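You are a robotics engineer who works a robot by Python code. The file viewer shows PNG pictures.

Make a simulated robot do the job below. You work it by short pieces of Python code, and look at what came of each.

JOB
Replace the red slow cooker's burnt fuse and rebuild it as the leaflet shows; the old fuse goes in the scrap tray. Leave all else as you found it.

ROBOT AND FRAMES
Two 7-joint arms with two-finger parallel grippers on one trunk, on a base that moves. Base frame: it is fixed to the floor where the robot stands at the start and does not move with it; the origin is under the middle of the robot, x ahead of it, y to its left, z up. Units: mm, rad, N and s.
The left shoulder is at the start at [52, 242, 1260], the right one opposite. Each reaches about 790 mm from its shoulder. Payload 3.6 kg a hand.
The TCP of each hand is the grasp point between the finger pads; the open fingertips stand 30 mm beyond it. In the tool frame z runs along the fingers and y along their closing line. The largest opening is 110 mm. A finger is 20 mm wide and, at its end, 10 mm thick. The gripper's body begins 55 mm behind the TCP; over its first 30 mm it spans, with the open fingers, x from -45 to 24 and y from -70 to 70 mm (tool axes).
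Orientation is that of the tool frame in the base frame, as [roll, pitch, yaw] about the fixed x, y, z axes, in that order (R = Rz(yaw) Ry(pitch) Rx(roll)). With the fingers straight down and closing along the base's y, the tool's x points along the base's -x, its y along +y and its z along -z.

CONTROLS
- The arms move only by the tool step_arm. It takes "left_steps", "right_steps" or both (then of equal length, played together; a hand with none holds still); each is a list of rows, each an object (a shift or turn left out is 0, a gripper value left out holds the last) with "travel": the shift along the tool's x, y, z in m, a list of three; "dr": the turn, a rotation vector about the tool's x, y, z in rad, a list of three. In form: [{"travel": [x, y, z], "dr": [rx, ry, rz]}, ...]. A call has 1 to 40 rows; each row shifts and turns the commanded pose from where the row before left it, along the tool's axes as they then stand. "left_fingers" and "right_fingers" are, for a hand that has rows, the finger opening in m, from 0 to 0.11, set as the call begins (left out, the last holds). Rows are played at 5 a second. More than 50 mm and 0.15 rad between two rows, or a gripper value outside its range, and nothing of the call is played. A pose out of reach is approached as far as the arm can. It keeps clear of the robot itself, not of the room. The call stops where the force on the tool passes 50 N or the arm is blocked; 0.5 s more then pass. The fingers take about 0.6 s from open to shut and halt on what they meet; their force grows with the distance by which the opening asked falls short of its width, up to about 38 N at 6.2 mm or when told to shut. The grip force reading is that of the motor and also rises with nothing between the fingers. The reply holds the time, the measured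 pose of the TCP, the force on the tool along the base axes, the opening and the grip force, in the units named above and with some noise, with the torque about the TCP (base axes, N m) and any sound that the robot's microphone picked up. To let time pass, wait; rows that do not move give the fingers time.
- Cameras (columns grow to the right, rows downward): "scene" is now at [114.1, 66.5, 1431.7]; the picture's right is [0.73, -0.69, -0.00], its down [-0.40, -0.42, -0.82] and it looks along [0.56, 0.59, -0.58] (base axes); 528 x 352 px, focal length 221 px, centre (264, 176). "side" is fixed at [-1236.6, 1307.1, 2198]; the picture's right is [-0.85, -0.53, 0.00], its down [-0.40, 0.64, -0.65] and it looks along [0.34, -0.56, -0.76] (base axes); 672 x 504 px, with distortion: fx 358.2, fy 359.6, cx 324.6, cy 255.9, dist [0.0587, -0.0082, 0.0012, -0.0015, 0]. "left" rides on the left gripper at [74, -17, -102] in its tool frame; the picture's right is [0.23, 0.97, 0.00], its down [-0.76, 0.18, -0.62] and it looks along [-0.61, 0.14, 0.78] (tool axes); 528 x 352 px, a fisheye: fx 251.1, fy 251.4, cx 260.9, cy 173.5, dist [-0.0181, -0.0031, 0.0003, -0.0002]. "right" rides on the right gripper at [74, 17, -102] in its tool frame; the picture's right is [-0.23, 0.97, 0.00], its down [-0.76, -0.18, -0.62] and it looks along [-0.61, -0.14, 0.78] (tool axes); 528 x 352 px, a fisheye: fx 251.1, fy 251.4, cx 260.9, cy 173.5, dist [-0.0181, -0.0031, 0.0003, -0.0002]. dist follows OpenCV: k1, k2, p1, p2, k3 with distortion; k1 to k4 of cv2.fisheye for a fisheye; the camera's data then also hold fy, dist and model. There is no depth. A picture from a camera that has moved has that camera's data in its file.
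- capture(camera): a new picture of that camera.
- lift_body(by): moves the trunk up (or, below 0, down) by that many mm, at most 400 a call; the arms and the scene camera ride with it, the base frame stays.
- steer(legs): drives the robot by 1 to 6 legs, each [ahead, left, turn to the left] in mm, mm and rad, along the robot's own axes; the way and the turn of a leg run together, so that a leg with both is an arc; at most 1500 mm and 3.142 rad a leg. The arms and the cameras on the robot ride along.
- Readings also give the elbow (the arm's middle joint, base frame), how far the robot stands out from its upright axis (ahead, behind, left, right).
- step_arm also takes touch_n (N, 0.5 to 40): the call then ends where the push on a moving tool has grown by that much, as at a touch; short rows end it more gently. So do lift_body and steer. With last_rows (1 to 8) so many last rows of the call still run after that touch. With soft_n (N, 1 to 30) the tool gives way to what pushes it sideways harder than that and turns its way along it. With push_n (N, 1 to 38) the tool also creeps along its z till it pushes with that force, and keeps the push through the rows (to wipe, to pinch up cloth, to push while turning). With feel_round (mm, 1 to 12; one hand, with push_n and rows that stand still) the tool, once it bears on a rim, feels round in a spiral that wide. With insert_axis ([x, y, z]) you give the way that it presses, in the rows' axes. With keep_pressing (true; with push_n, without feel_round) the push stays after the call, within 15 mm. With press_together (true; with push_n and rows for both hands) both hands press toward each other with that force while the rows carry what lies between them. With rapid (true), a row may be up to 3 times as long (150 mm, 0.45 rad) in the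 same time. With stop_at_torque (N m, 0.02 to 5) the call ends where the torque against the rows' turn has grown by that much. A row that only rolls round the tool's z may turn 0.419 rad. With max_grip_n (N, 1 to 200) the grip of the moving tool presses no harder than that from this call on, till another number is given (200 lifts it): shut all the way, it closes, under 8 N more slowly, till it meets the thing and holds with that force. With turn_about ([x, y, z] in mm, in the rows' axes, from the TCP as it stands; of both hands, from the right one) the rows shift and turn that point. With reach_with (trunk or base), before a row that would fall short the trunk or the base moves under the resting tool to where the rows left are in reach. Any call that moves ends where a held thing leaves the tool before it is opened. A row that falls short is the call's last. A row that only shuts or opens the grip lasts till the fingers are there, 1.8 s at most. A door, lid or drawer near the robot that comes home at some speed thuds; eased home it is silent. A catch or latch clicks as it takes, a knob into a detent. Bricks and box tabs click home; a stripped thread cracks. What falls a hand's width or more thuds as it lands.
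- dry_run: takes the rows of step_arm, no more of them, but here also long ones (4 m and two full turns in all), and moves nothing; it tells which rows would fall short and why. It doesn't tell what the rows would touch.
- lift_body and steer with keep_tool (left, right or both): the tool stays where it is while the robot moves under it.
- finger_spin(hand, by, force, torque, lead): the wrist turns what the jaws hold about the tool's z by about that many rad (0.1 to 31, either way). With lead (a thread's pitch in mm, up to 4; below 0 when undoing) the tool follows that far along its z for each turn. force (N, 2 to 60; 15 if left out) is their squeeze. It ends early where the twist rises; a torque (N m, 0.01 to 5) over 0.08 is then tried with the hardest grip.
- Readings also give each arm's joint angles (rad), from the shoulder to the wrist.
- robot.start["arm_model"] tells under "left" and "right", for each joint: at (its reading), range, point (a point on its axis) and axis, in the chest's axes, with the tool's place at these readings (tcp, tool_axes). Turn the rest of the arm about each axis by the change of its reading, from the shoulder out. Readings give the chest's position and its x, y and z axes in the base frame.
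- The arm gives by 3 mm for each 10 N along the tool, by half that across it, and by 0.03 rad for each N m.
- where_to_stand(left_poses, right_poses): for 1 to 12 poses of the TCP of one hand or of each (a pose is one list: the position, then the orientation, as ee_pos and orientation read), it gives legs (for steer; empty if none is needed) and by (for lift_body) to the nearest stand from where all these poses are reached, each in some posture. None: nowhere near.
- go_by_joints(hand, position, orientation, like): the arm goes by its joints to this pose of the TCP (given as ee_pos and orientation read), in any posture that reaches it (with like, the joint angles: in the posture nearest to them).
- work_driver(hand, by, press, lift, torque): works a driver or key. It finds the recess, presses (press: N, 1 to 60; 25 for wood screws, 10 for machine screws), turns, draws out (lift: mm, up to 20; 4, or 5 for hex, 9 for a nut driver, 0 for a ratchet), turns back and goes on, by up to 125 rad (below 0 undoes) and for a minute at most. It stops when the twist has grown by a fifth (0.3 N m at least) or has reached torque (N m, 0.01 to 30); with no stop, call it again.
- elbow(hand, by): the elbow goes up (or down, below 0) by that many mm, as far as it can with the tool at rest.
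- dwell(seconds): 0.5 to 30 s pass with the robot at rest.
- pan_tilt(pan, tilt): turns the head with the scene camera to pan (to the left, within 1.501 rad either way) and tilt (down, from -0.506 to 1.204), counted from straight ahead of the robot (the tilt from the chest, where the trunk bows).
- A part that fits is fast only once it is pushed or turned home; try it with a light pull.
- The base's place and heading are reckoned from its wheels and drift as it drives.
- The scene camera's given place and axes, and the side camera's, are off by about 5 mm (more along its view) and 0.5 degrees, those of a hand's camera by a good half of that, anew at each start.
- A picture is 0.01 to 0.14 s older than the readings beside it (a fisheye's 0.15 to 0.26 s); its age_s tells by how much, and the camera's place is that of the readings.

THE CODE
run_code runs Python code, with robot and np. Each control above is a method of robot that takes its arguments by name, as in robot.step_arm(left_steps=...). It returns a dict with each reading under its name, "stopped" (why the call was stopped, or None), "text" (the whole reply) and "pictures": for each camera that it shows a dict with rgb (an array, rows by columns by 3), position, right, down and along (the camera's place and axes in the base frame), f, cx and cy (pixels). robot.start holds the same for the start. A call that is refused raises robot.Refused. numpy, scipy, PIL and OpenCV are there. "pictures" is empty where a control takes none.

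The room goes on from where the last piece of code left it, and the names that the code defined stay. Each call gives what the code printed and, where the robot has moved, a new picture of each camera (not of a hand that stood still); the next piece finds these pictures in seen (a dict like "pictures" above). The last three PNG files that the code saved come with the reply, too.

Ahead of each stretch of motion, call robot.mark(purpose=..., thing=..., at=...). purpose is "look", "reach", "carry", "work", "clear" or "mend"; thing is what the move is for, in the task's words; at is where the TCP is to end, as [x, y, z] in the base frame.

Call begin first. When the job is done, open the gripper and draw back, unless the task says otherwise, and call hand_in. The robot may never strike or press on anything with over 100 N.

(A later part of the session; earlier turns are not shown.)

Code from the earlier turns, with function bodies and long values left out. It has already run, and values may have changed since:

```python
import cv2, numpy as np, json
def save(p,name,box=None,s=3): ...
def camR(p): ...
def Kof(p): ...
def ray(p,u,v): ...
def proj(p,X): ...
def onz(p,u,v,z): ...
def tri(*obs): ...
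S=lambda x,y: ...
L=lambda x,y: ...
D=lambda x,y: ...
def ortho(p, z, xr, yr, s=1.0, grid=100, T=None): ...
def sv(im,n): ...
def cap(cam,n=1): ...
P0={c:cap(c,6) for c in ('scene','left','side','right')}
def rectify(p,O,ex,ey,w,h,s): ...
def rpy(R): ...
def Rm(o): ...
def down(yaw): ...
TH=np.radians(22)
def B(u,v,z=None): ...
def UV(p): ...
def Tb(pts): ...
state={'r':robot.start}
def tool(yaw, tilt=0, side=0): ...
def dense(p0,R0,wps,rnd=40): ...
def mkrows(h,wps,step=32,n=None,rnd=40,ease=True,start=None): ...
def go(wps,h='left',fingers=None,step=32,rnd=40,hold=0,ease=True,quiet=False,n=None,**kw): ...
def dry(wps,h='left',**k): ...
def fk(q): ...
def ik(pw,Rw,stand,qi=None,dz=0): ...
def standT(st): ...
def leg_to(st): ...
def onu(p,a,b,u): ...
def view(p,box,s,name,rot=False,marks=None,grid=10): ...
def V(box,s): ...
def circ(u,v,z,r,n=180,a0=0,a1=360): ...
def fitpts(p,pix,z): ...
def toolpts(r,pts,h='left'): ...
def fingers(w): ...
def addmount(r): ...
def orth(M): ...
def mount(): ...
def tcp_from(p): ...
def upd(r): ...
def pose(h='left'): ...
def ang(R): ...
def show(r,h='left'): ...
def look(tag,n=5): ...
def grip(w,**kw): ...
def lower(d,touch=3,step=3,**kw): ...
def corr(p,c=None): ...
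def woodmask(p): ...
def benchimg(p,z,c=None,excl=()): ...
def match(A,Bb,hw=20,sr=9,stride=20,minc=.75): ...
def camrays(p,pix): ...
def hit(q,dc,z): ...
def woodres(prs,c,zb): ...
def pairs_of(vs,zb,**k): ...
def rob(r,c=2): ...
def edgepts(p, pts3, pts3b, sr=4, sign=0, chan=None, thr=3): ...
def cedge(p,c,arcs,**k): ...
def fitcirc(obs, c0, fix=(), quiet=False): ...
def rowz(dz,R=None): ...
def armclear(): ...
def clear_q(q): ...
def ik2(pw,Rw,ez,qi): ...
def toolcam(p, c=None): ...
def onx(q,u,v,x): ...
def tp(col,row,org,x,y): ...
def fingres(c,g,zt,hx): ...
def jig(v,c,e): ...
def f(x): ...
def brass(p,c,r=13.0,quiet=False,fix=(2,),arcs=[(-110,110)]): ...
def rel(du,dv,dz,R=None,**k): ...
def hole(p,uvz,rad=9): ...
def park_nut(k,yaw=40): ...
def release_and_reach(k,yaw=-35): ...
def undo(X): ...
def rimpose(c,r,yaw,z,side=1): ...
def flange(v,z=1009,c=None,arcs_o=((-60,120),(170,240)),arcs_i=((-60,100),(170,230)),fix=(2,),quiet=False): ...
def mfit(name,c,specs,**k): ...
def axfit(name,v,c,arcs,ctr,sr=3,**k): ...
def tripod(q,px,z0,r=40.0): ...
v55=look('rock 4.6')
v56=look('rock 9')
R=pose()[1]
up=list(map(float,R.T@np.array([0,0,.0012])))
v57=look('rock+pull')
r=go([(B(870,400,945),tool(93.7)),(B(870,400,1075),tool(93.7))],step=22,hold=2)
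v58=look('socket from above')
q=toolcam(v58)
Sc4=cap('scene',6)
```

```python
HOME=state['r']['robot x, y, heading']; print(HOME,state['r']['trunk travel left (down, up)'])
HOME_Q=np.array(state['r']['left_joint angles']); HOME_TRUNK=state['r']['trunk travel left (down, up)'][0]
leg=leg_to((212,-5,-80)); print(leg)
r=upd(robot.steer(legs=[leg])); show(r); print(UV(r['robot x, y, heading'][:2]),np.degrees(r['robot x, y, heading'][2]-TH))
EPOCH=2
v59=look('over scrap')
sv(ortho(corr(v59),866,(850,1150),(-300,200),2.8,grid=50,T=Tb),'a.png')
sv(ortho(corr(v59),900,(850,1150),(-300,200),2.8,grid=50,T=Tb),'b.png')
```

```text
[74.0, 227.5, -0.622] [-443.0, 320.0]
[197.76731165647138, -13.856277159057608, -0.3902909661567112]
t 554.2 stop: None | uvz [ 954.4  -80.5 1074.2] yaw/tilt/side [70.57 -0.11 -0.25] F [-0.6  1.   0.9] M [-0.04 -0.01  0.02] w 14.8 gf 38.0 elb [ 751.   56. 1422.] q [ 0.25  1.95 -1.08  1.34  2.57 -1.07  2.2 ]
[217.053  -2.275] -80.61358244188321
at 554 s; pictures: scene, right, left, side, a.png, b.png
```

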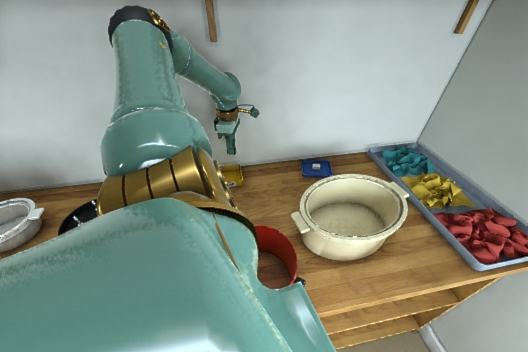

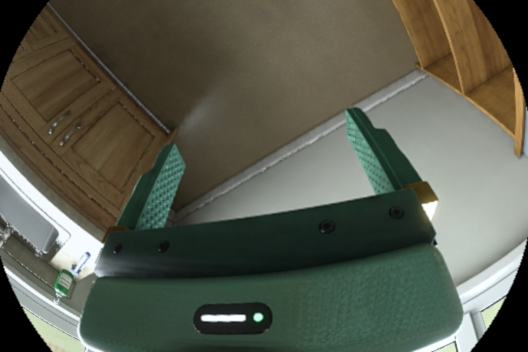

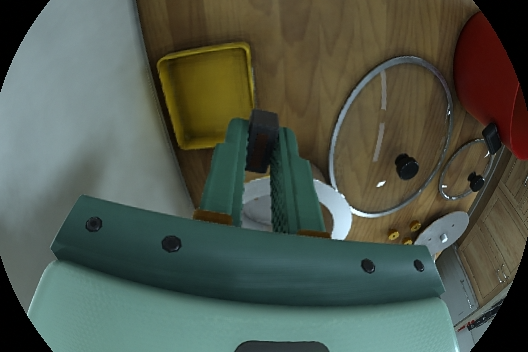

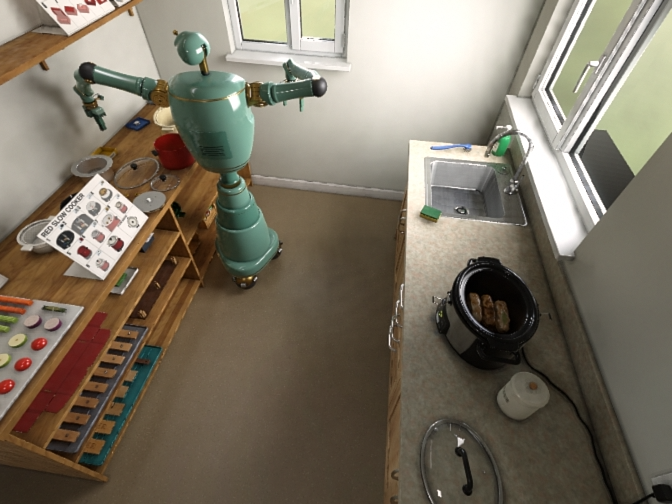

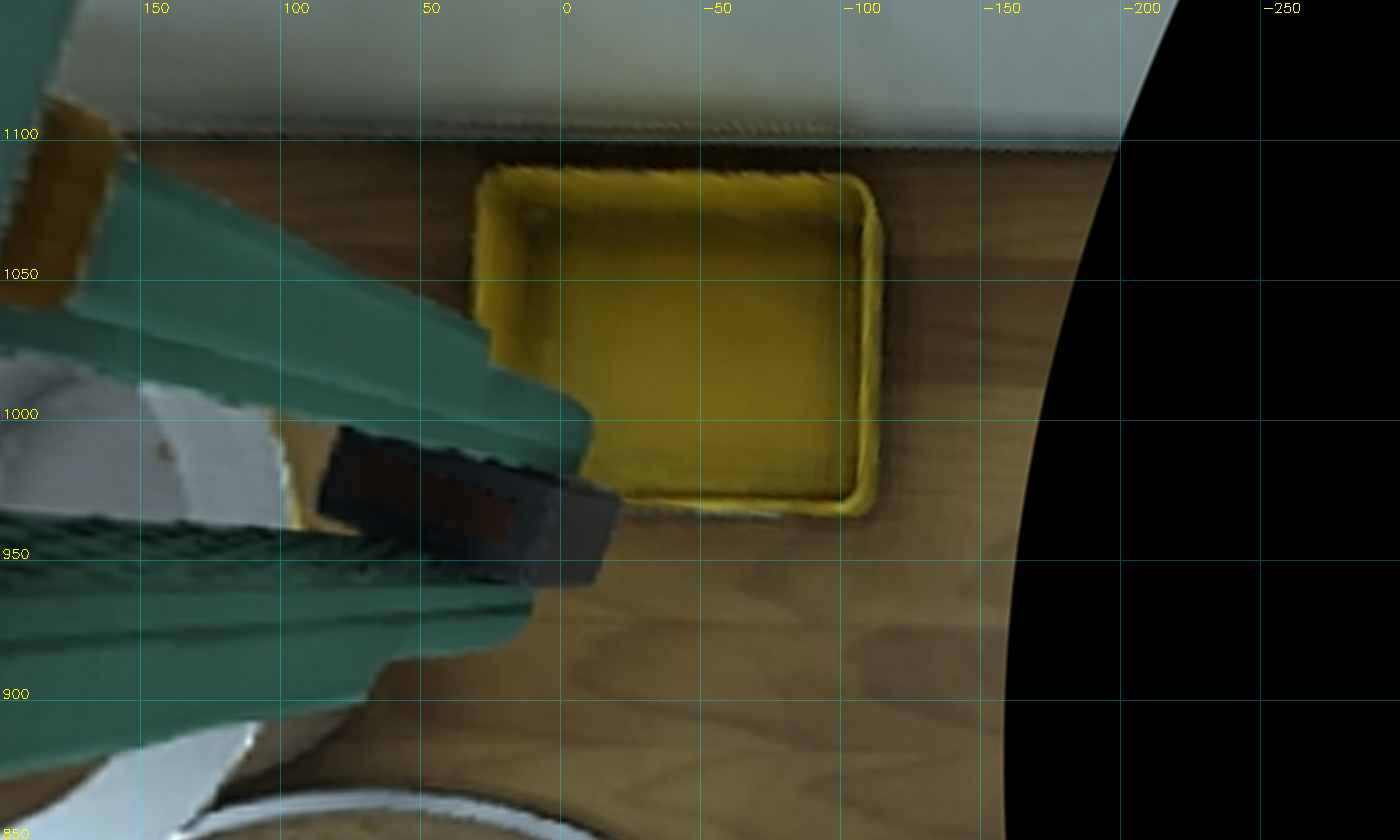

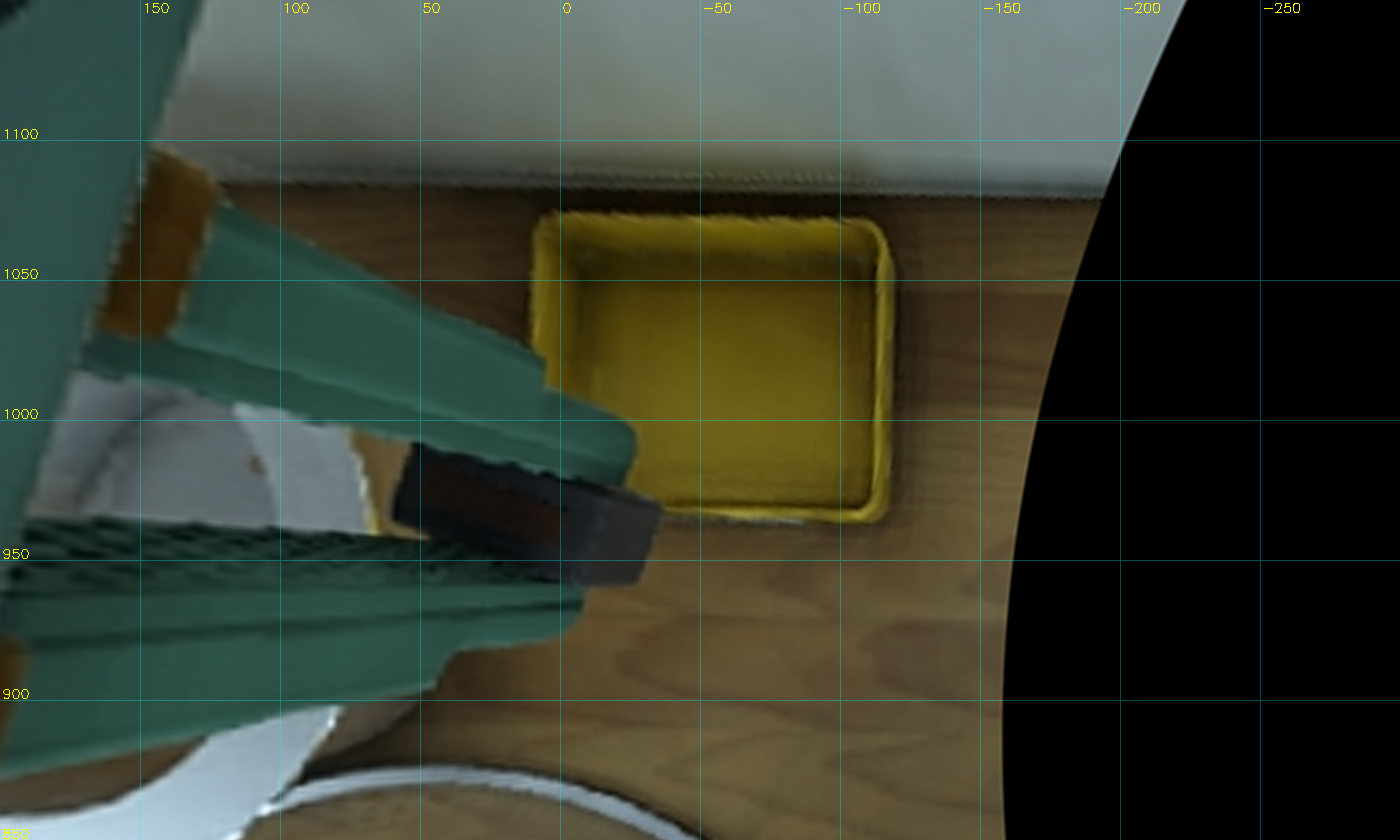

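```python
wp=[(B(1003,-58,985),tool(76)),(B(1003,-58,914),tool(76))]
d=dry(wp+[(B(1003,-58,895),tool(76))],step=28)
if 'every row' in d['text']:
    r=go(wp,step=28,rnd=25); 
    r=lower(20,touch=2.5,step=2)
    v60=look('old fuse in tray')
```

```text
every row is in reach
t 556.3 stop: None | uvz [1003.2  -58.   914.8] yaw/tilt/side [76.02 -0.01 -0.05] F [-0.5  0.4 -0.3] M [0.02 0.01 0.01] w 14.8 gf 37.9 elb [ 757.   12. 1245.] q [ 0.3   1.35 -1.02  0.56  2.46 -1.18  2.02]
t 557.9 stop: stopped in row 5 (left hand): the force on the tool changed by as much as was asked; the commanded pose now lies on the row's line, as far along as the tool got | uvz [1004.3  -57.6  907. ] yaw/tilt/side [76.    0.08 -0.07] F [ 0.8 -0.4  1. ] M [ 0.06 -0.03 -0.01] w 14.8 gf 38.0 elb [ 757.    6. 1236.] q [ 0.33  1.31 -1.01  0.5   2.45 -1.2   2.  ]
  >> stopped in row 5 (left hand): the force on the tool changed by as much as was asked; the commanded pose now lies on the row's line, as far along as the tool got
at 558 s; pictures: scene, left, side
```

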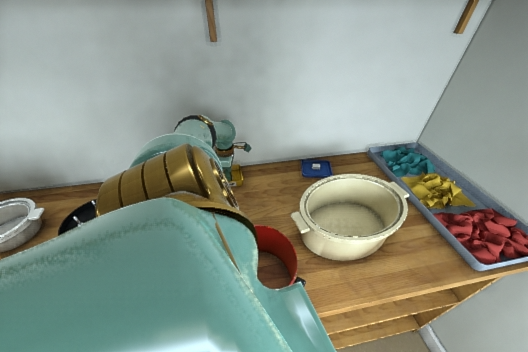

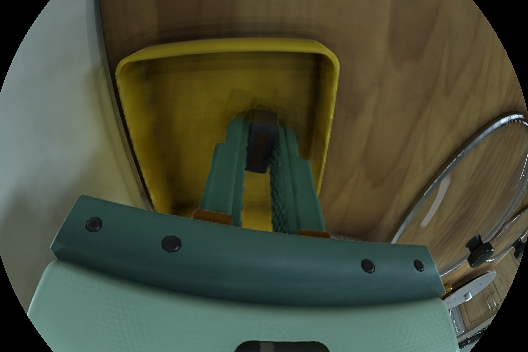

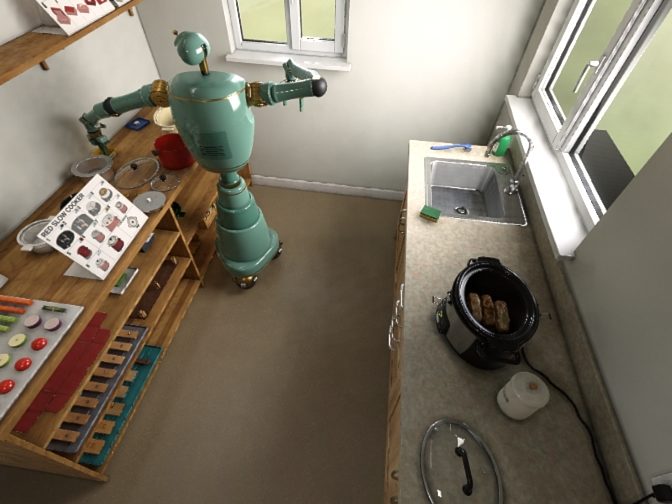

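```python
robot.mark(purpose='clear',thing='burnt fuse',at=list(map(float,B(990,-58,1040))))
r=grip(30); v61=look('old fuse released')
r=go([(B(1004,-58,960),tool(76)),(B(990,-58,1045),tool(76))],step=28,hold=2)
v62=look('above scrap')
sv(np.clip(np.vstack([cv2.resize(v['rgb'][20:220,130:400],None,fx=4,fy=4,interpolation=cv2.INTER_CUBIC) for v in (v61,v62)])*1.4,0,255).astype(np.uint8),'a.png')
Sc5=cap('scene',6); view(Sc5,(290,148,345,188),20,'b.png')
sv(ortho(Sc5,880,(900,1130),(-560,-300),4,grid=50,T=Tb),'c.png')
```

```text
t 558.5 stop: None | uvz [1004.3  -57.8  906.6] yaw/tilt/side [75.99  0.1  -0.06] F [-0.7 -0.3 -1.1] M [ 0.01  0.01 -0.01] w 29.7 gf 0.0 elb [ 757.    5. 1232.] q [ 0.33  1.31 -1.01  0.5   2.45 -1.2   2.  ]
t 560.7 stop: None | uvz [ 989.5  -57.9 1045.5] yaw/tilt/side [75.92  0.08 -0.15] F [-0.   0.2  0.2] M [-0.02  0.02  0.01] w 29.7 gf 0.1 elb [ 764.   43. 1387.] q [ 0.2   1.83 -1.08  1.1   2.66 -1.11  2.14]
at 561 s; pictures: scene, left, side, a.png, b.png, c.png
```

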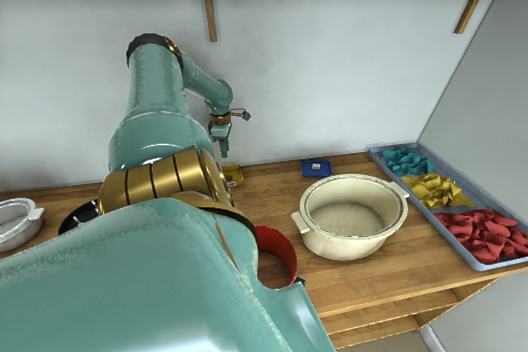

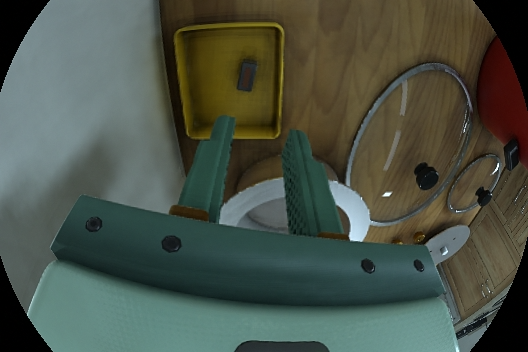

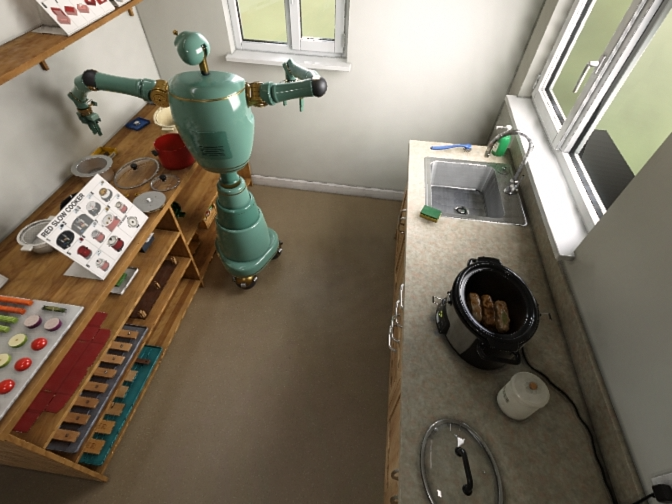

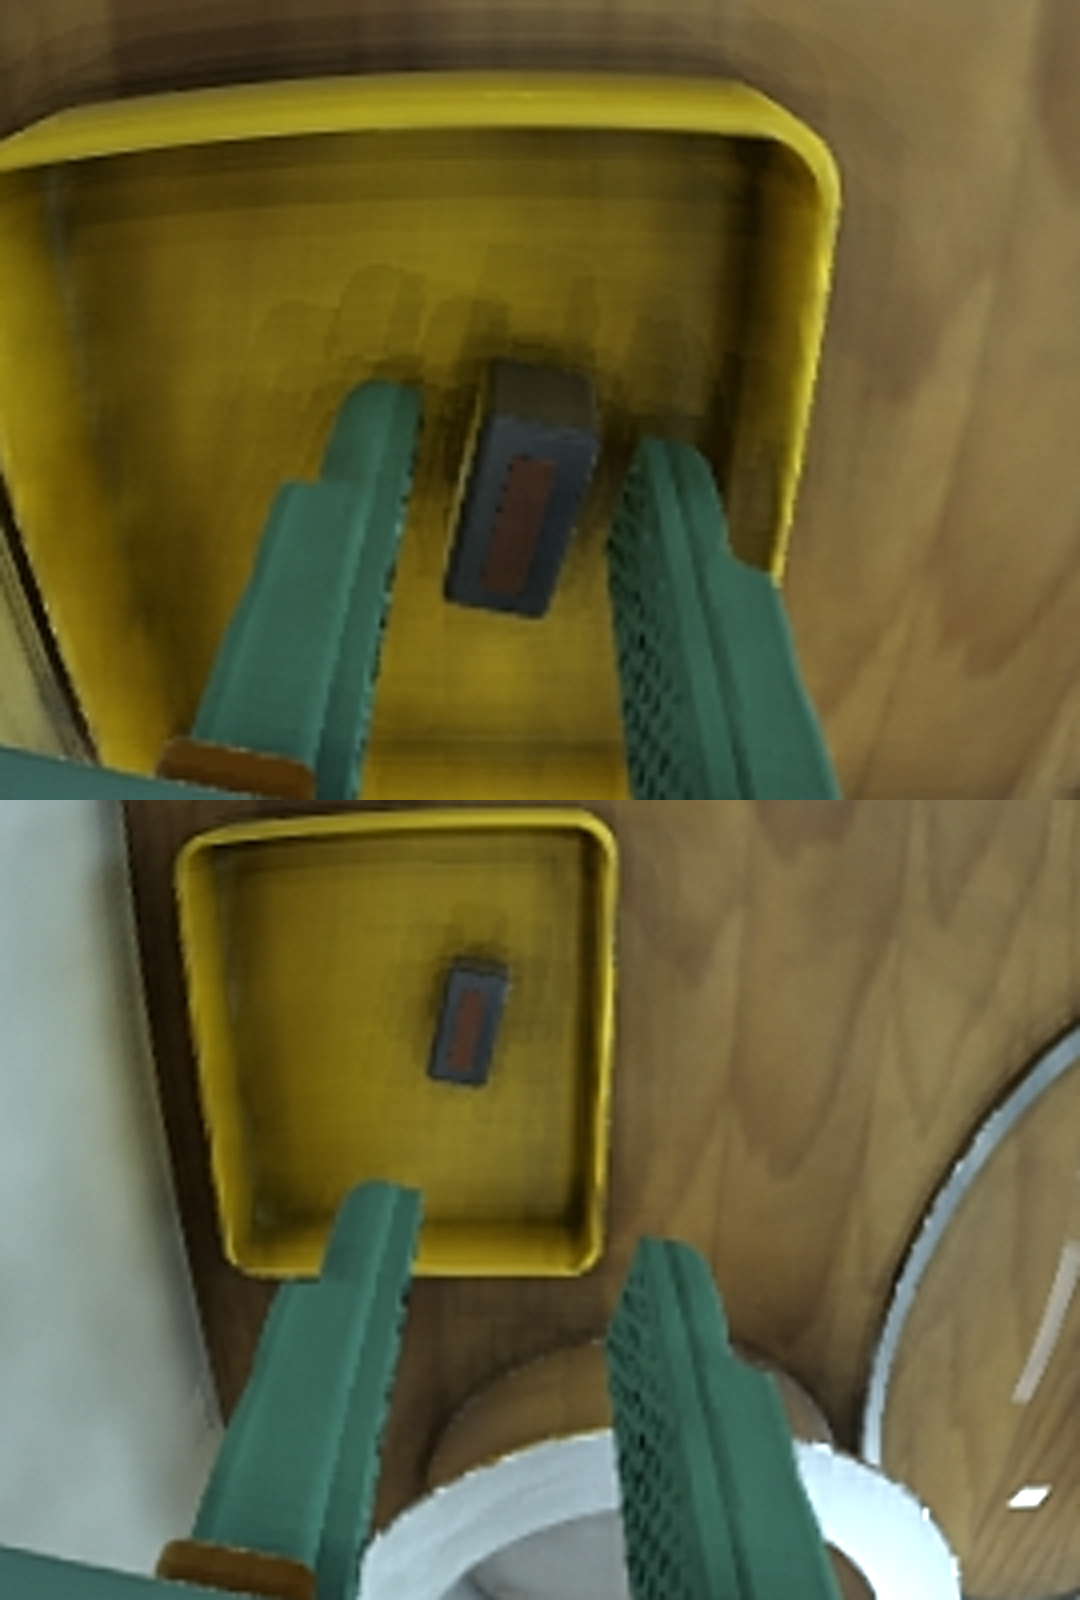

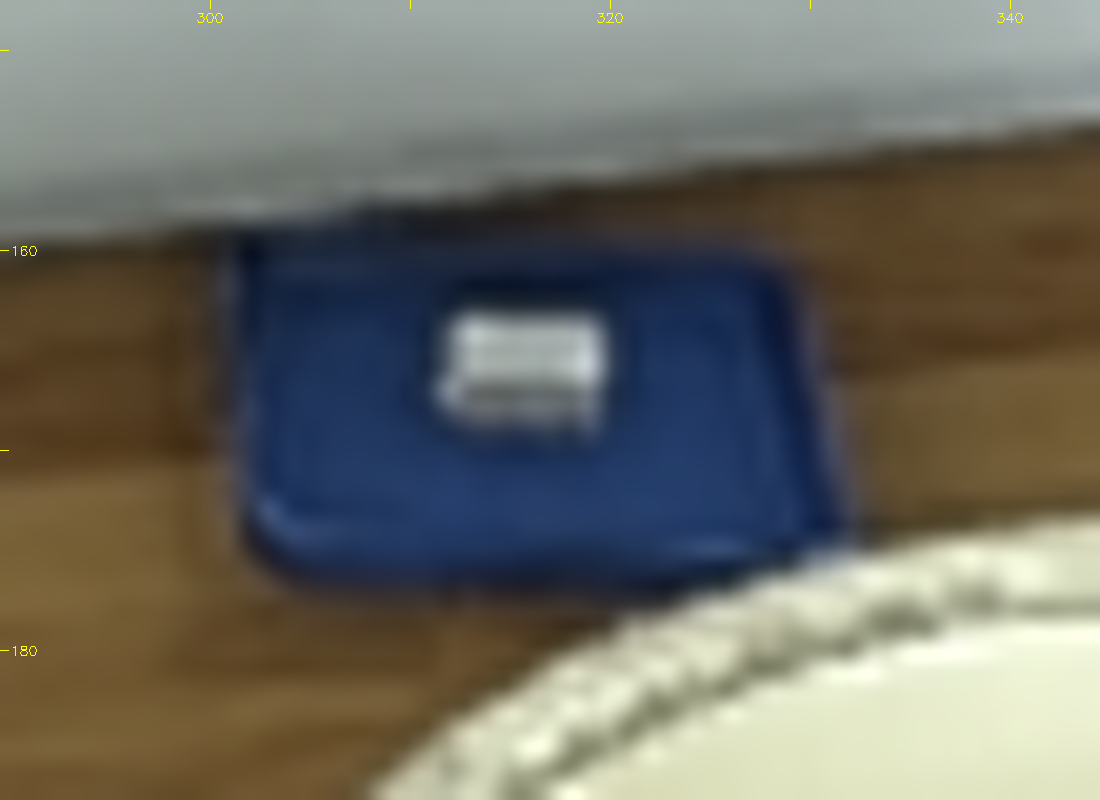

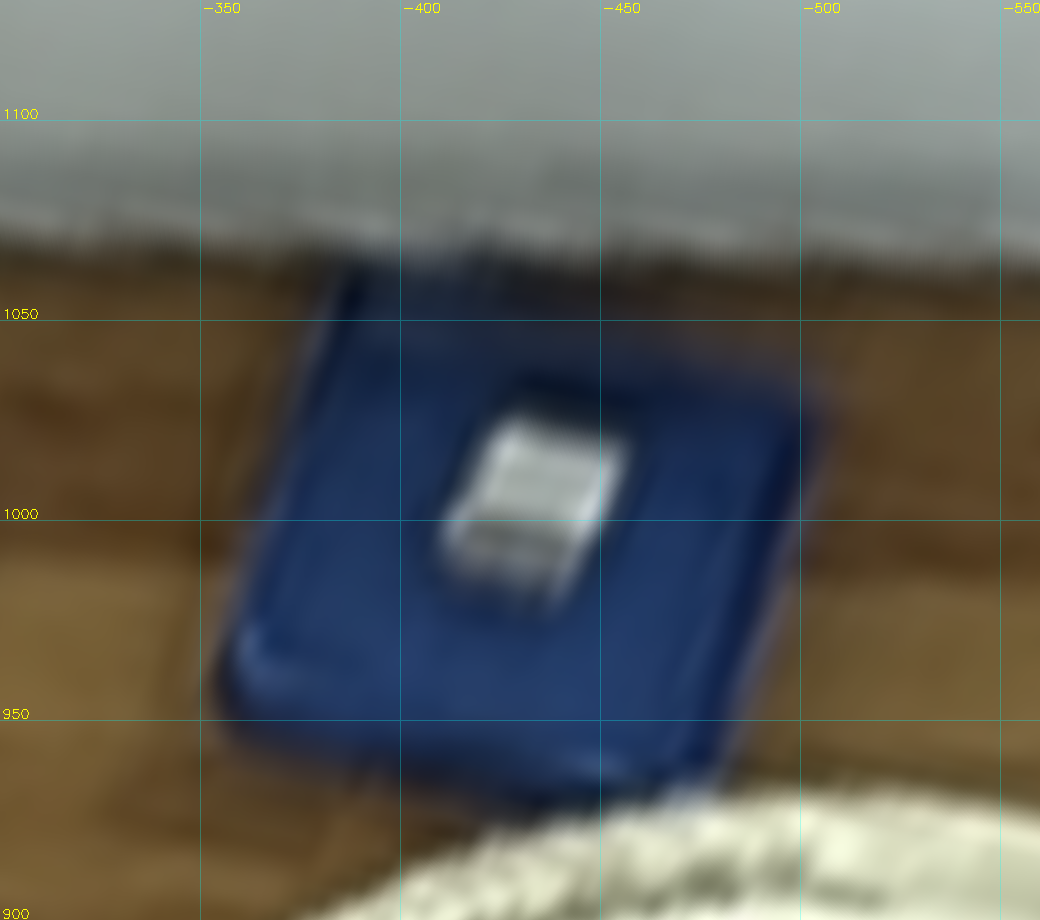

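```python
robot.mark(purpose='reach',thing='new fuse',at=list(map(float,B(1005,-440,905))))
leg=leg_to((214,-378,-80.6)); print(leg)
r=upd(robot.steer(legs=[leg])); show(r); print(UV(r['robot x, y, heading'][:2]),np.degrees(r['robot x, y, heading'][2]-TH))
EPOCH=3
v63=look('over blue tray')
view(corr(v63),(170,10,330,140),9,'a.png')
sv(ortho(corr(v63),866,(900,1130),(-560,-300),4,grid=50,T=Tb),'b.png')
```

```text
[370.2741996711918, -64.38556338906459, 0.00023705833132292575]
t 564.5 stop: None | uvz [ 984.9 -428.7 1045.2] yaw/tilt/side [75.96  0.09 -0.06] F [-0.6 -0.7 -0.8] M [-0.02 -0.    0.01] w 29.7 gf 0.1 elb [ 763. -325. 1385.] q [ 0.2   1.83 -1.08  1.1   2.66 -1.11  2.14]
[ 210.145 -372.01 ] -80.49899088285706
at 564 s; pictures: scene, right, left, side, a.png, b.png
```

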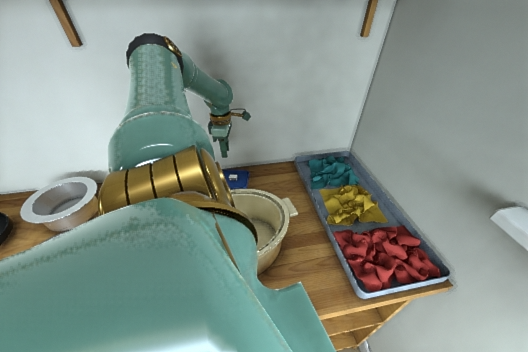

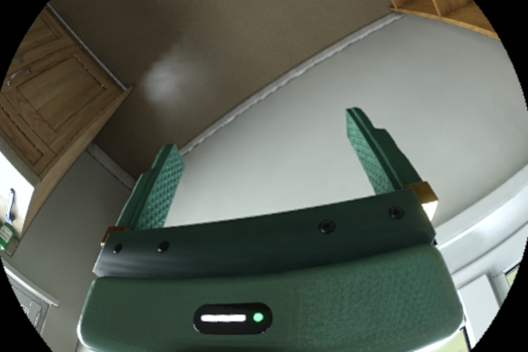

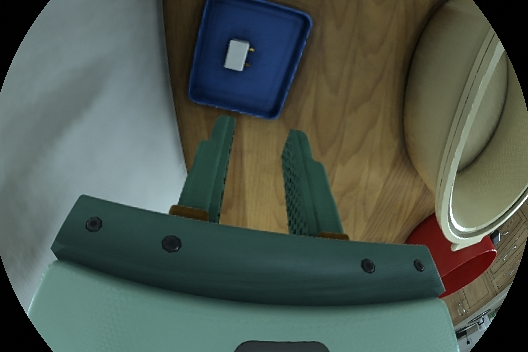

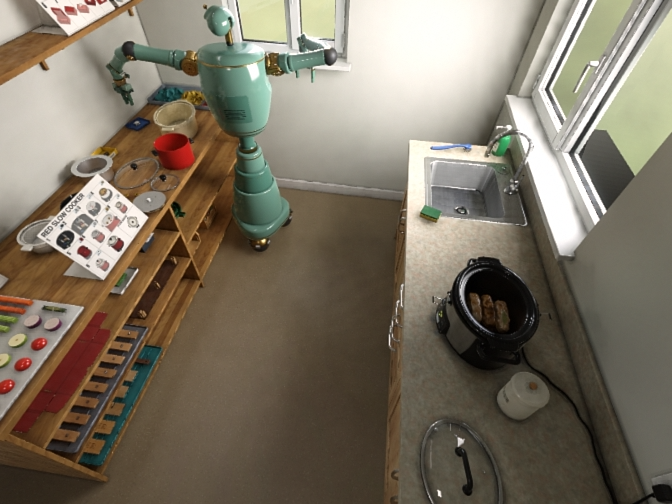

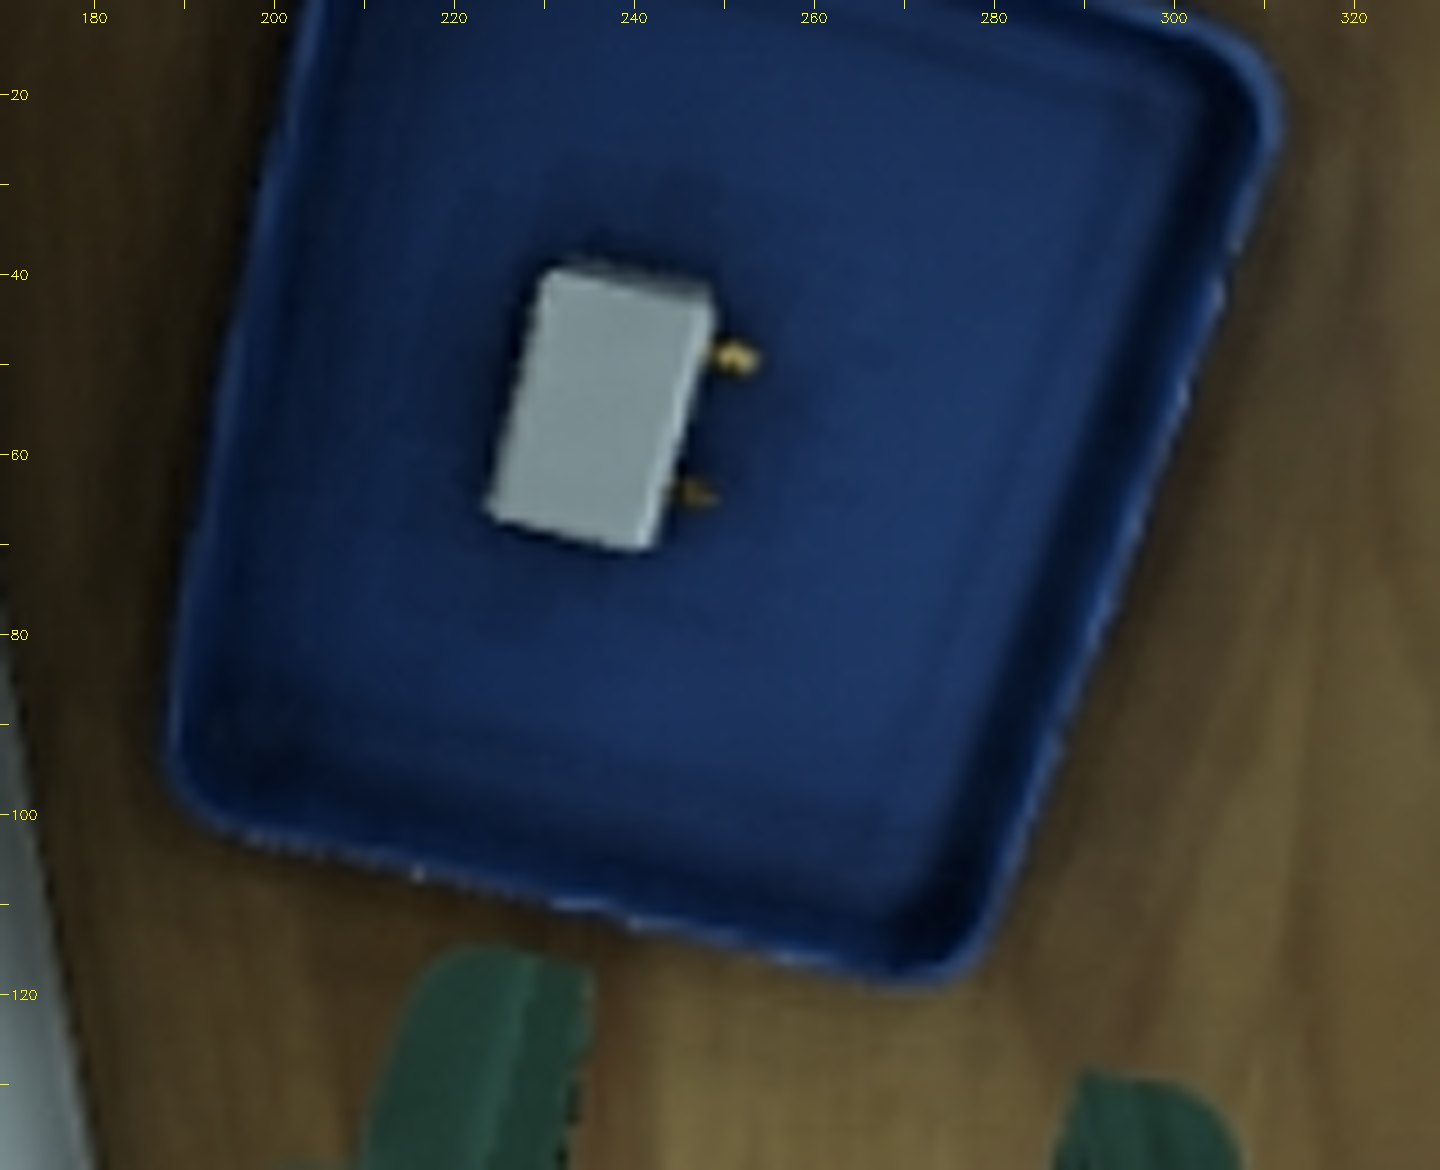

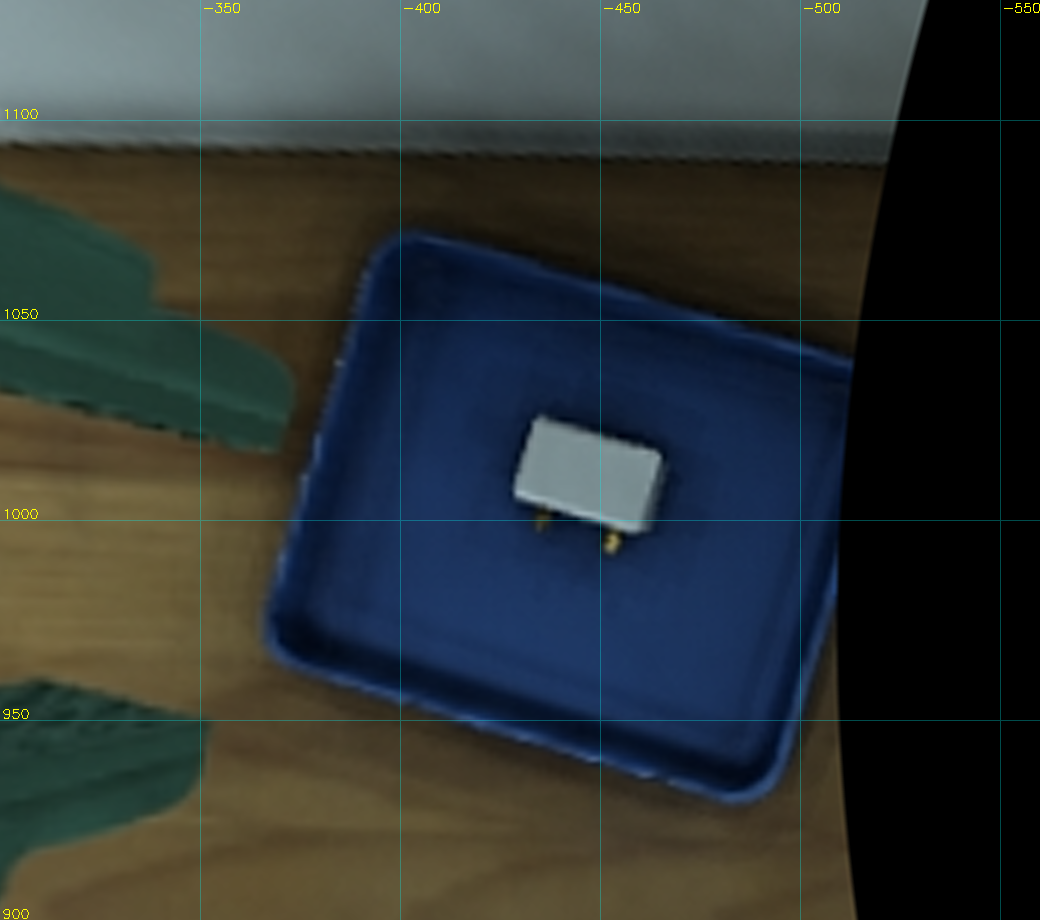

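```python
a63=V((170,10),9); q=corr(v63)
cs=np.array([UV(onz(q,*a63(*p),880))[:2] for p in [(543,266),(718,300),(652,553),(484,515)]]); print(cs,cs.mean(0))
Ld=(cs[3]-cs[0]+cs[2]-cs[1])/2; print('L',Ld,np.linalg.norm(Ld),np.degrees(np.arctan2(-Ld[0],Ld[1])),np.linalg.norm(cs[1]-cs[0]))
Sc6=cap('scene',6)
for z in (990,1000,1010):
    print(z,UV(onz(Sc5,296,218,z)).round(0),UV(onz(Sc5,400,189,z)).round(0),UV(onz(Sc6,290,205,z)).round(0),UV(onz(q,468,243,z)).round(0))
sv(ortho(Sc5,1000,(450,1130),(-700,50),1.8,grid=50,T=Tb),'a.png')
sv(ortho(q,1000,(550,1130),(-700,50),1.8,grid=50,T=Tb),'b.png')
r=state['r']; print(r['chest position'],r['chest axes'])
```

```text
[[1015.327 -467.592]
 [ 995.648 -462.476]
 [1004.505 -431.588]
 [1024.135 -437.417]] [1009.904 -449.768]
L [ 8.832 30.532] 31.78379477063554 -16.134241742382603 20.33369078992172
990 [ 668. -222.  990.] [ 710. -586.  990.] [ 714. -590.  990.] [ 661. -235.  990.]
1000 [ 661. -218. 1000.] [ 702. -575. 1000.] [ 706. -587. 1000.] [ 682. -252. 1000.]
1010 [ 654. -215. 1010.] [ 694. -564. 1010.] [ 697. -584. 1010.] [ 703. -270. 1010.]
[343.7, -283.5, 1331.2] [[0.5195, -0.853, -0.0501], [0.8541, 0.5201, -0.0001], [0.0261, -0.0428, 0.9987]]
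at 564 s; pictures: a.png, b.png
```

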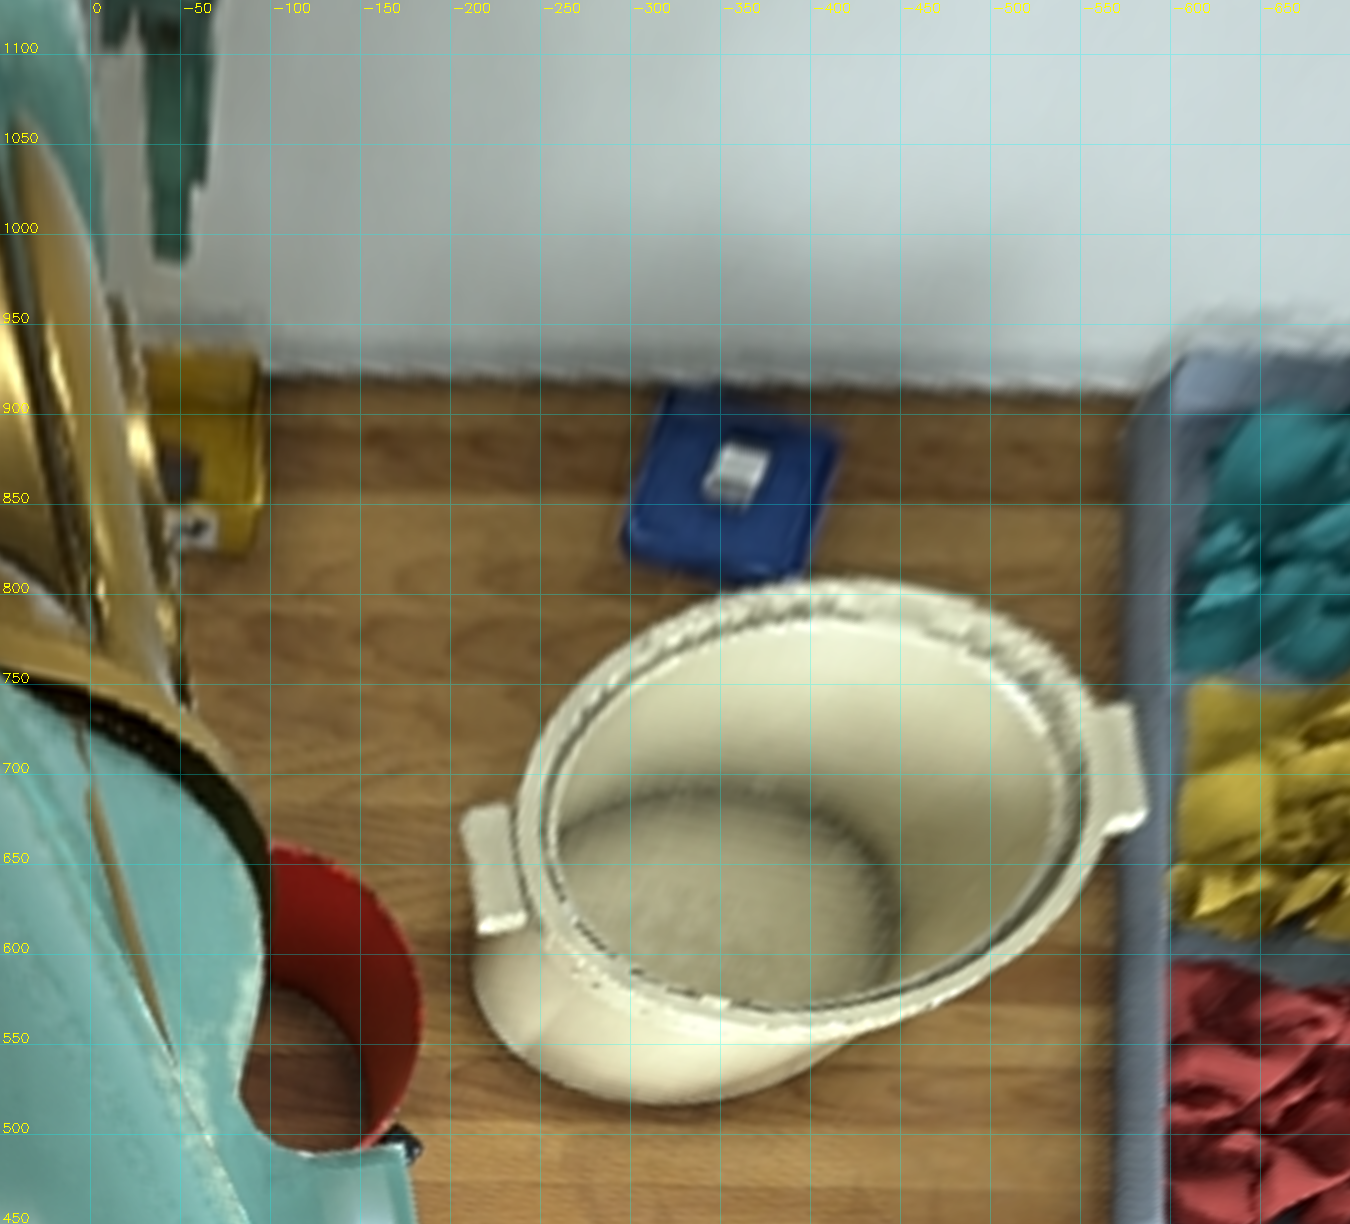

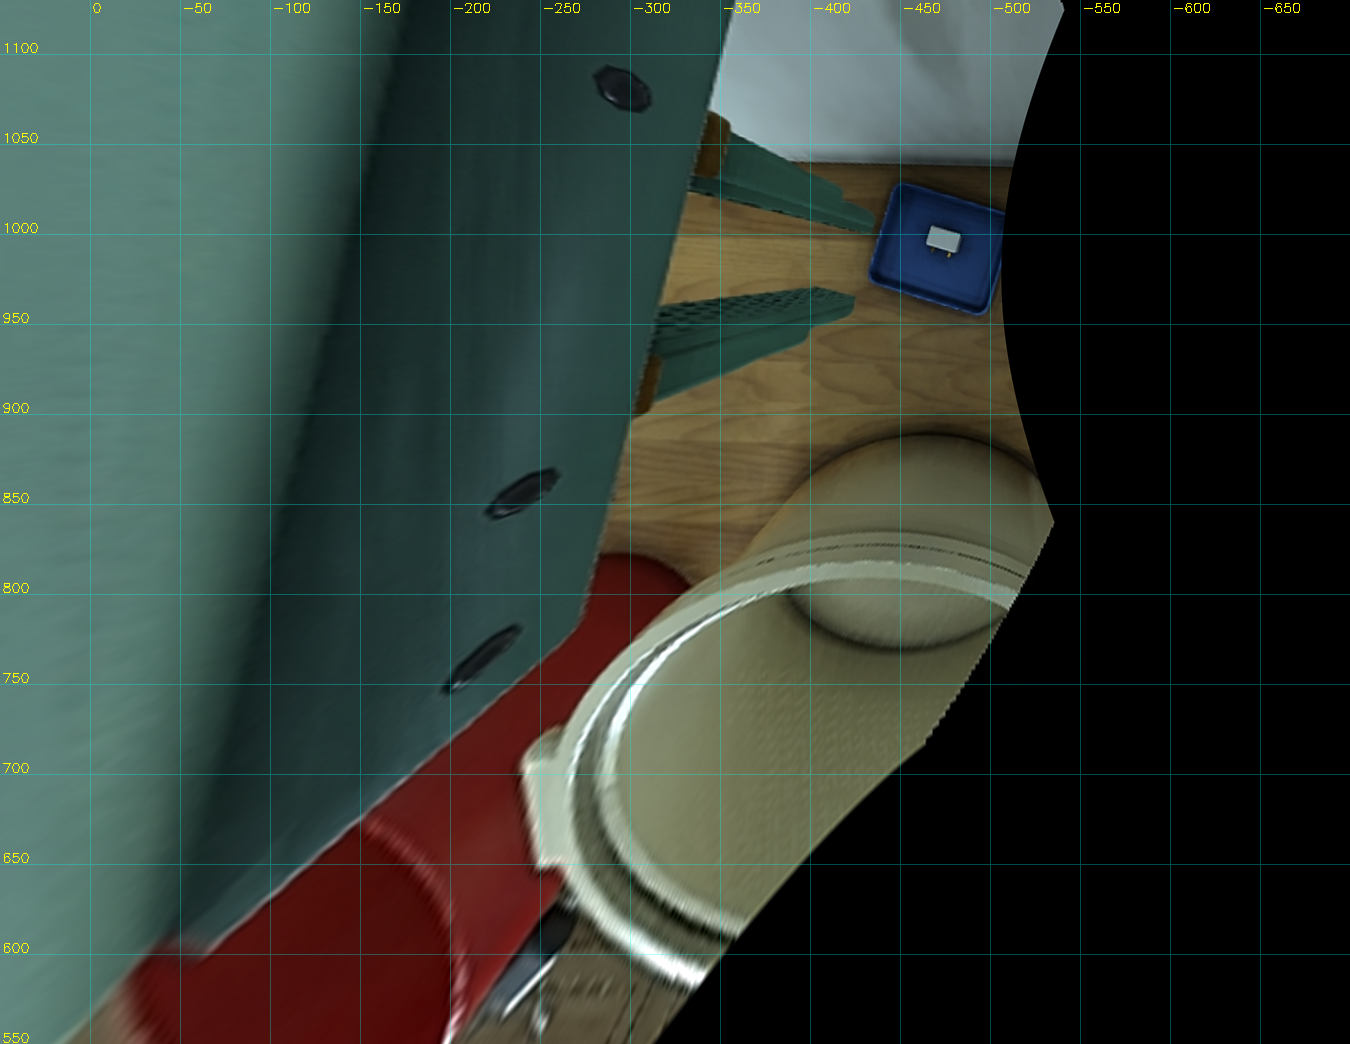

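```python
import inspect
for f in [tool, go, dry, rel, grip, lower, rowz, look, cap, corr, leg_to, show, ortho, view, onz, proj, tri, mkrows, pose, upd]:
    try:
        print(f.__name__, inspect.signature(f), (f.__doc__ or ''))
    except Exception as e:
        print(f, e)
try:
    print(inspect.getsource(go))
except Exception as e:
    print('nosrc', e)
p=cap('left',3)
ps=cap('scene',3)
pd=cap('side',3)
from PIL import Image
Image.fromarray(np.asarray(p['rgb']).astype(np.uint8)).resize((1056,704),Image.LANCZOS).save('a_left.png')
Image.fromarray(np.asarray(ps['rgb']).astype(np.uint8)).resize((1056,704),Image.LANCZOS).save('a_scene.png')
Image.fromarray(np.asarray(pd['rgb']).astype(np.uint8)).resize((1344,1008),Image.LANCZOS).save('a_side.png')
print(pose())
```

```text
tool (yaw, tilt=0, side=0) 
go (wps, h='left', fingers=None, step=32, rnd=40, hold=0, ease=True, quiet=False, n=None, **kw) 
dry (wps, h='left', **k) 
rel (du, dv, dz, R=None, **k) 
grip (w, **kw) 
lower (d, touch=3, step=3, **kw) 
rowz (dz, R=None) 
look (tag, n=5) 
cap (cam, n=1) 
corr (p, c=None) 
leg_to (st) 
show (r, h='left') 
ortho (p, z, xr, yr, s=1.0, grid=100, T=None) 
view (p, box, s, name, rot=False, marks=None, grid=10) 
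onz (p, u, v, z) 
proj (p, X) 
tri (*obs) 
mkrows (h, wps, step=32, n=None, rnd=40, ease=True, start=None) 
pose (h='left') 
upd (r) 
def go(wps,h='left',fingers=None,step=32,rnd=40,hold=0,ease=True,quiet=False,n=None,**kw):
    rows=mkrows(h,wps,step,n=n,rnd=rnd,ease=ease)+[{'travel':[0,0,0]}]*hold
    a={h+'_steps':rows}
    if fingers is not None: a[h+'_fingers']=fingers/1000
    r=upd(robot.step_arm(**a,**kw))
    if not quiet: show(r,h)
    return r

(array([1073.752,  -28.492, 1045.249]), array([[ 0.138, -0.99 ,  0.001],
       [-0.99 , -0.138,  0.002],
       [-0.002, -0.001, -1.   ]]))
at 564 s; pictures: a_left.png, a_scene.png, a_side.png
```

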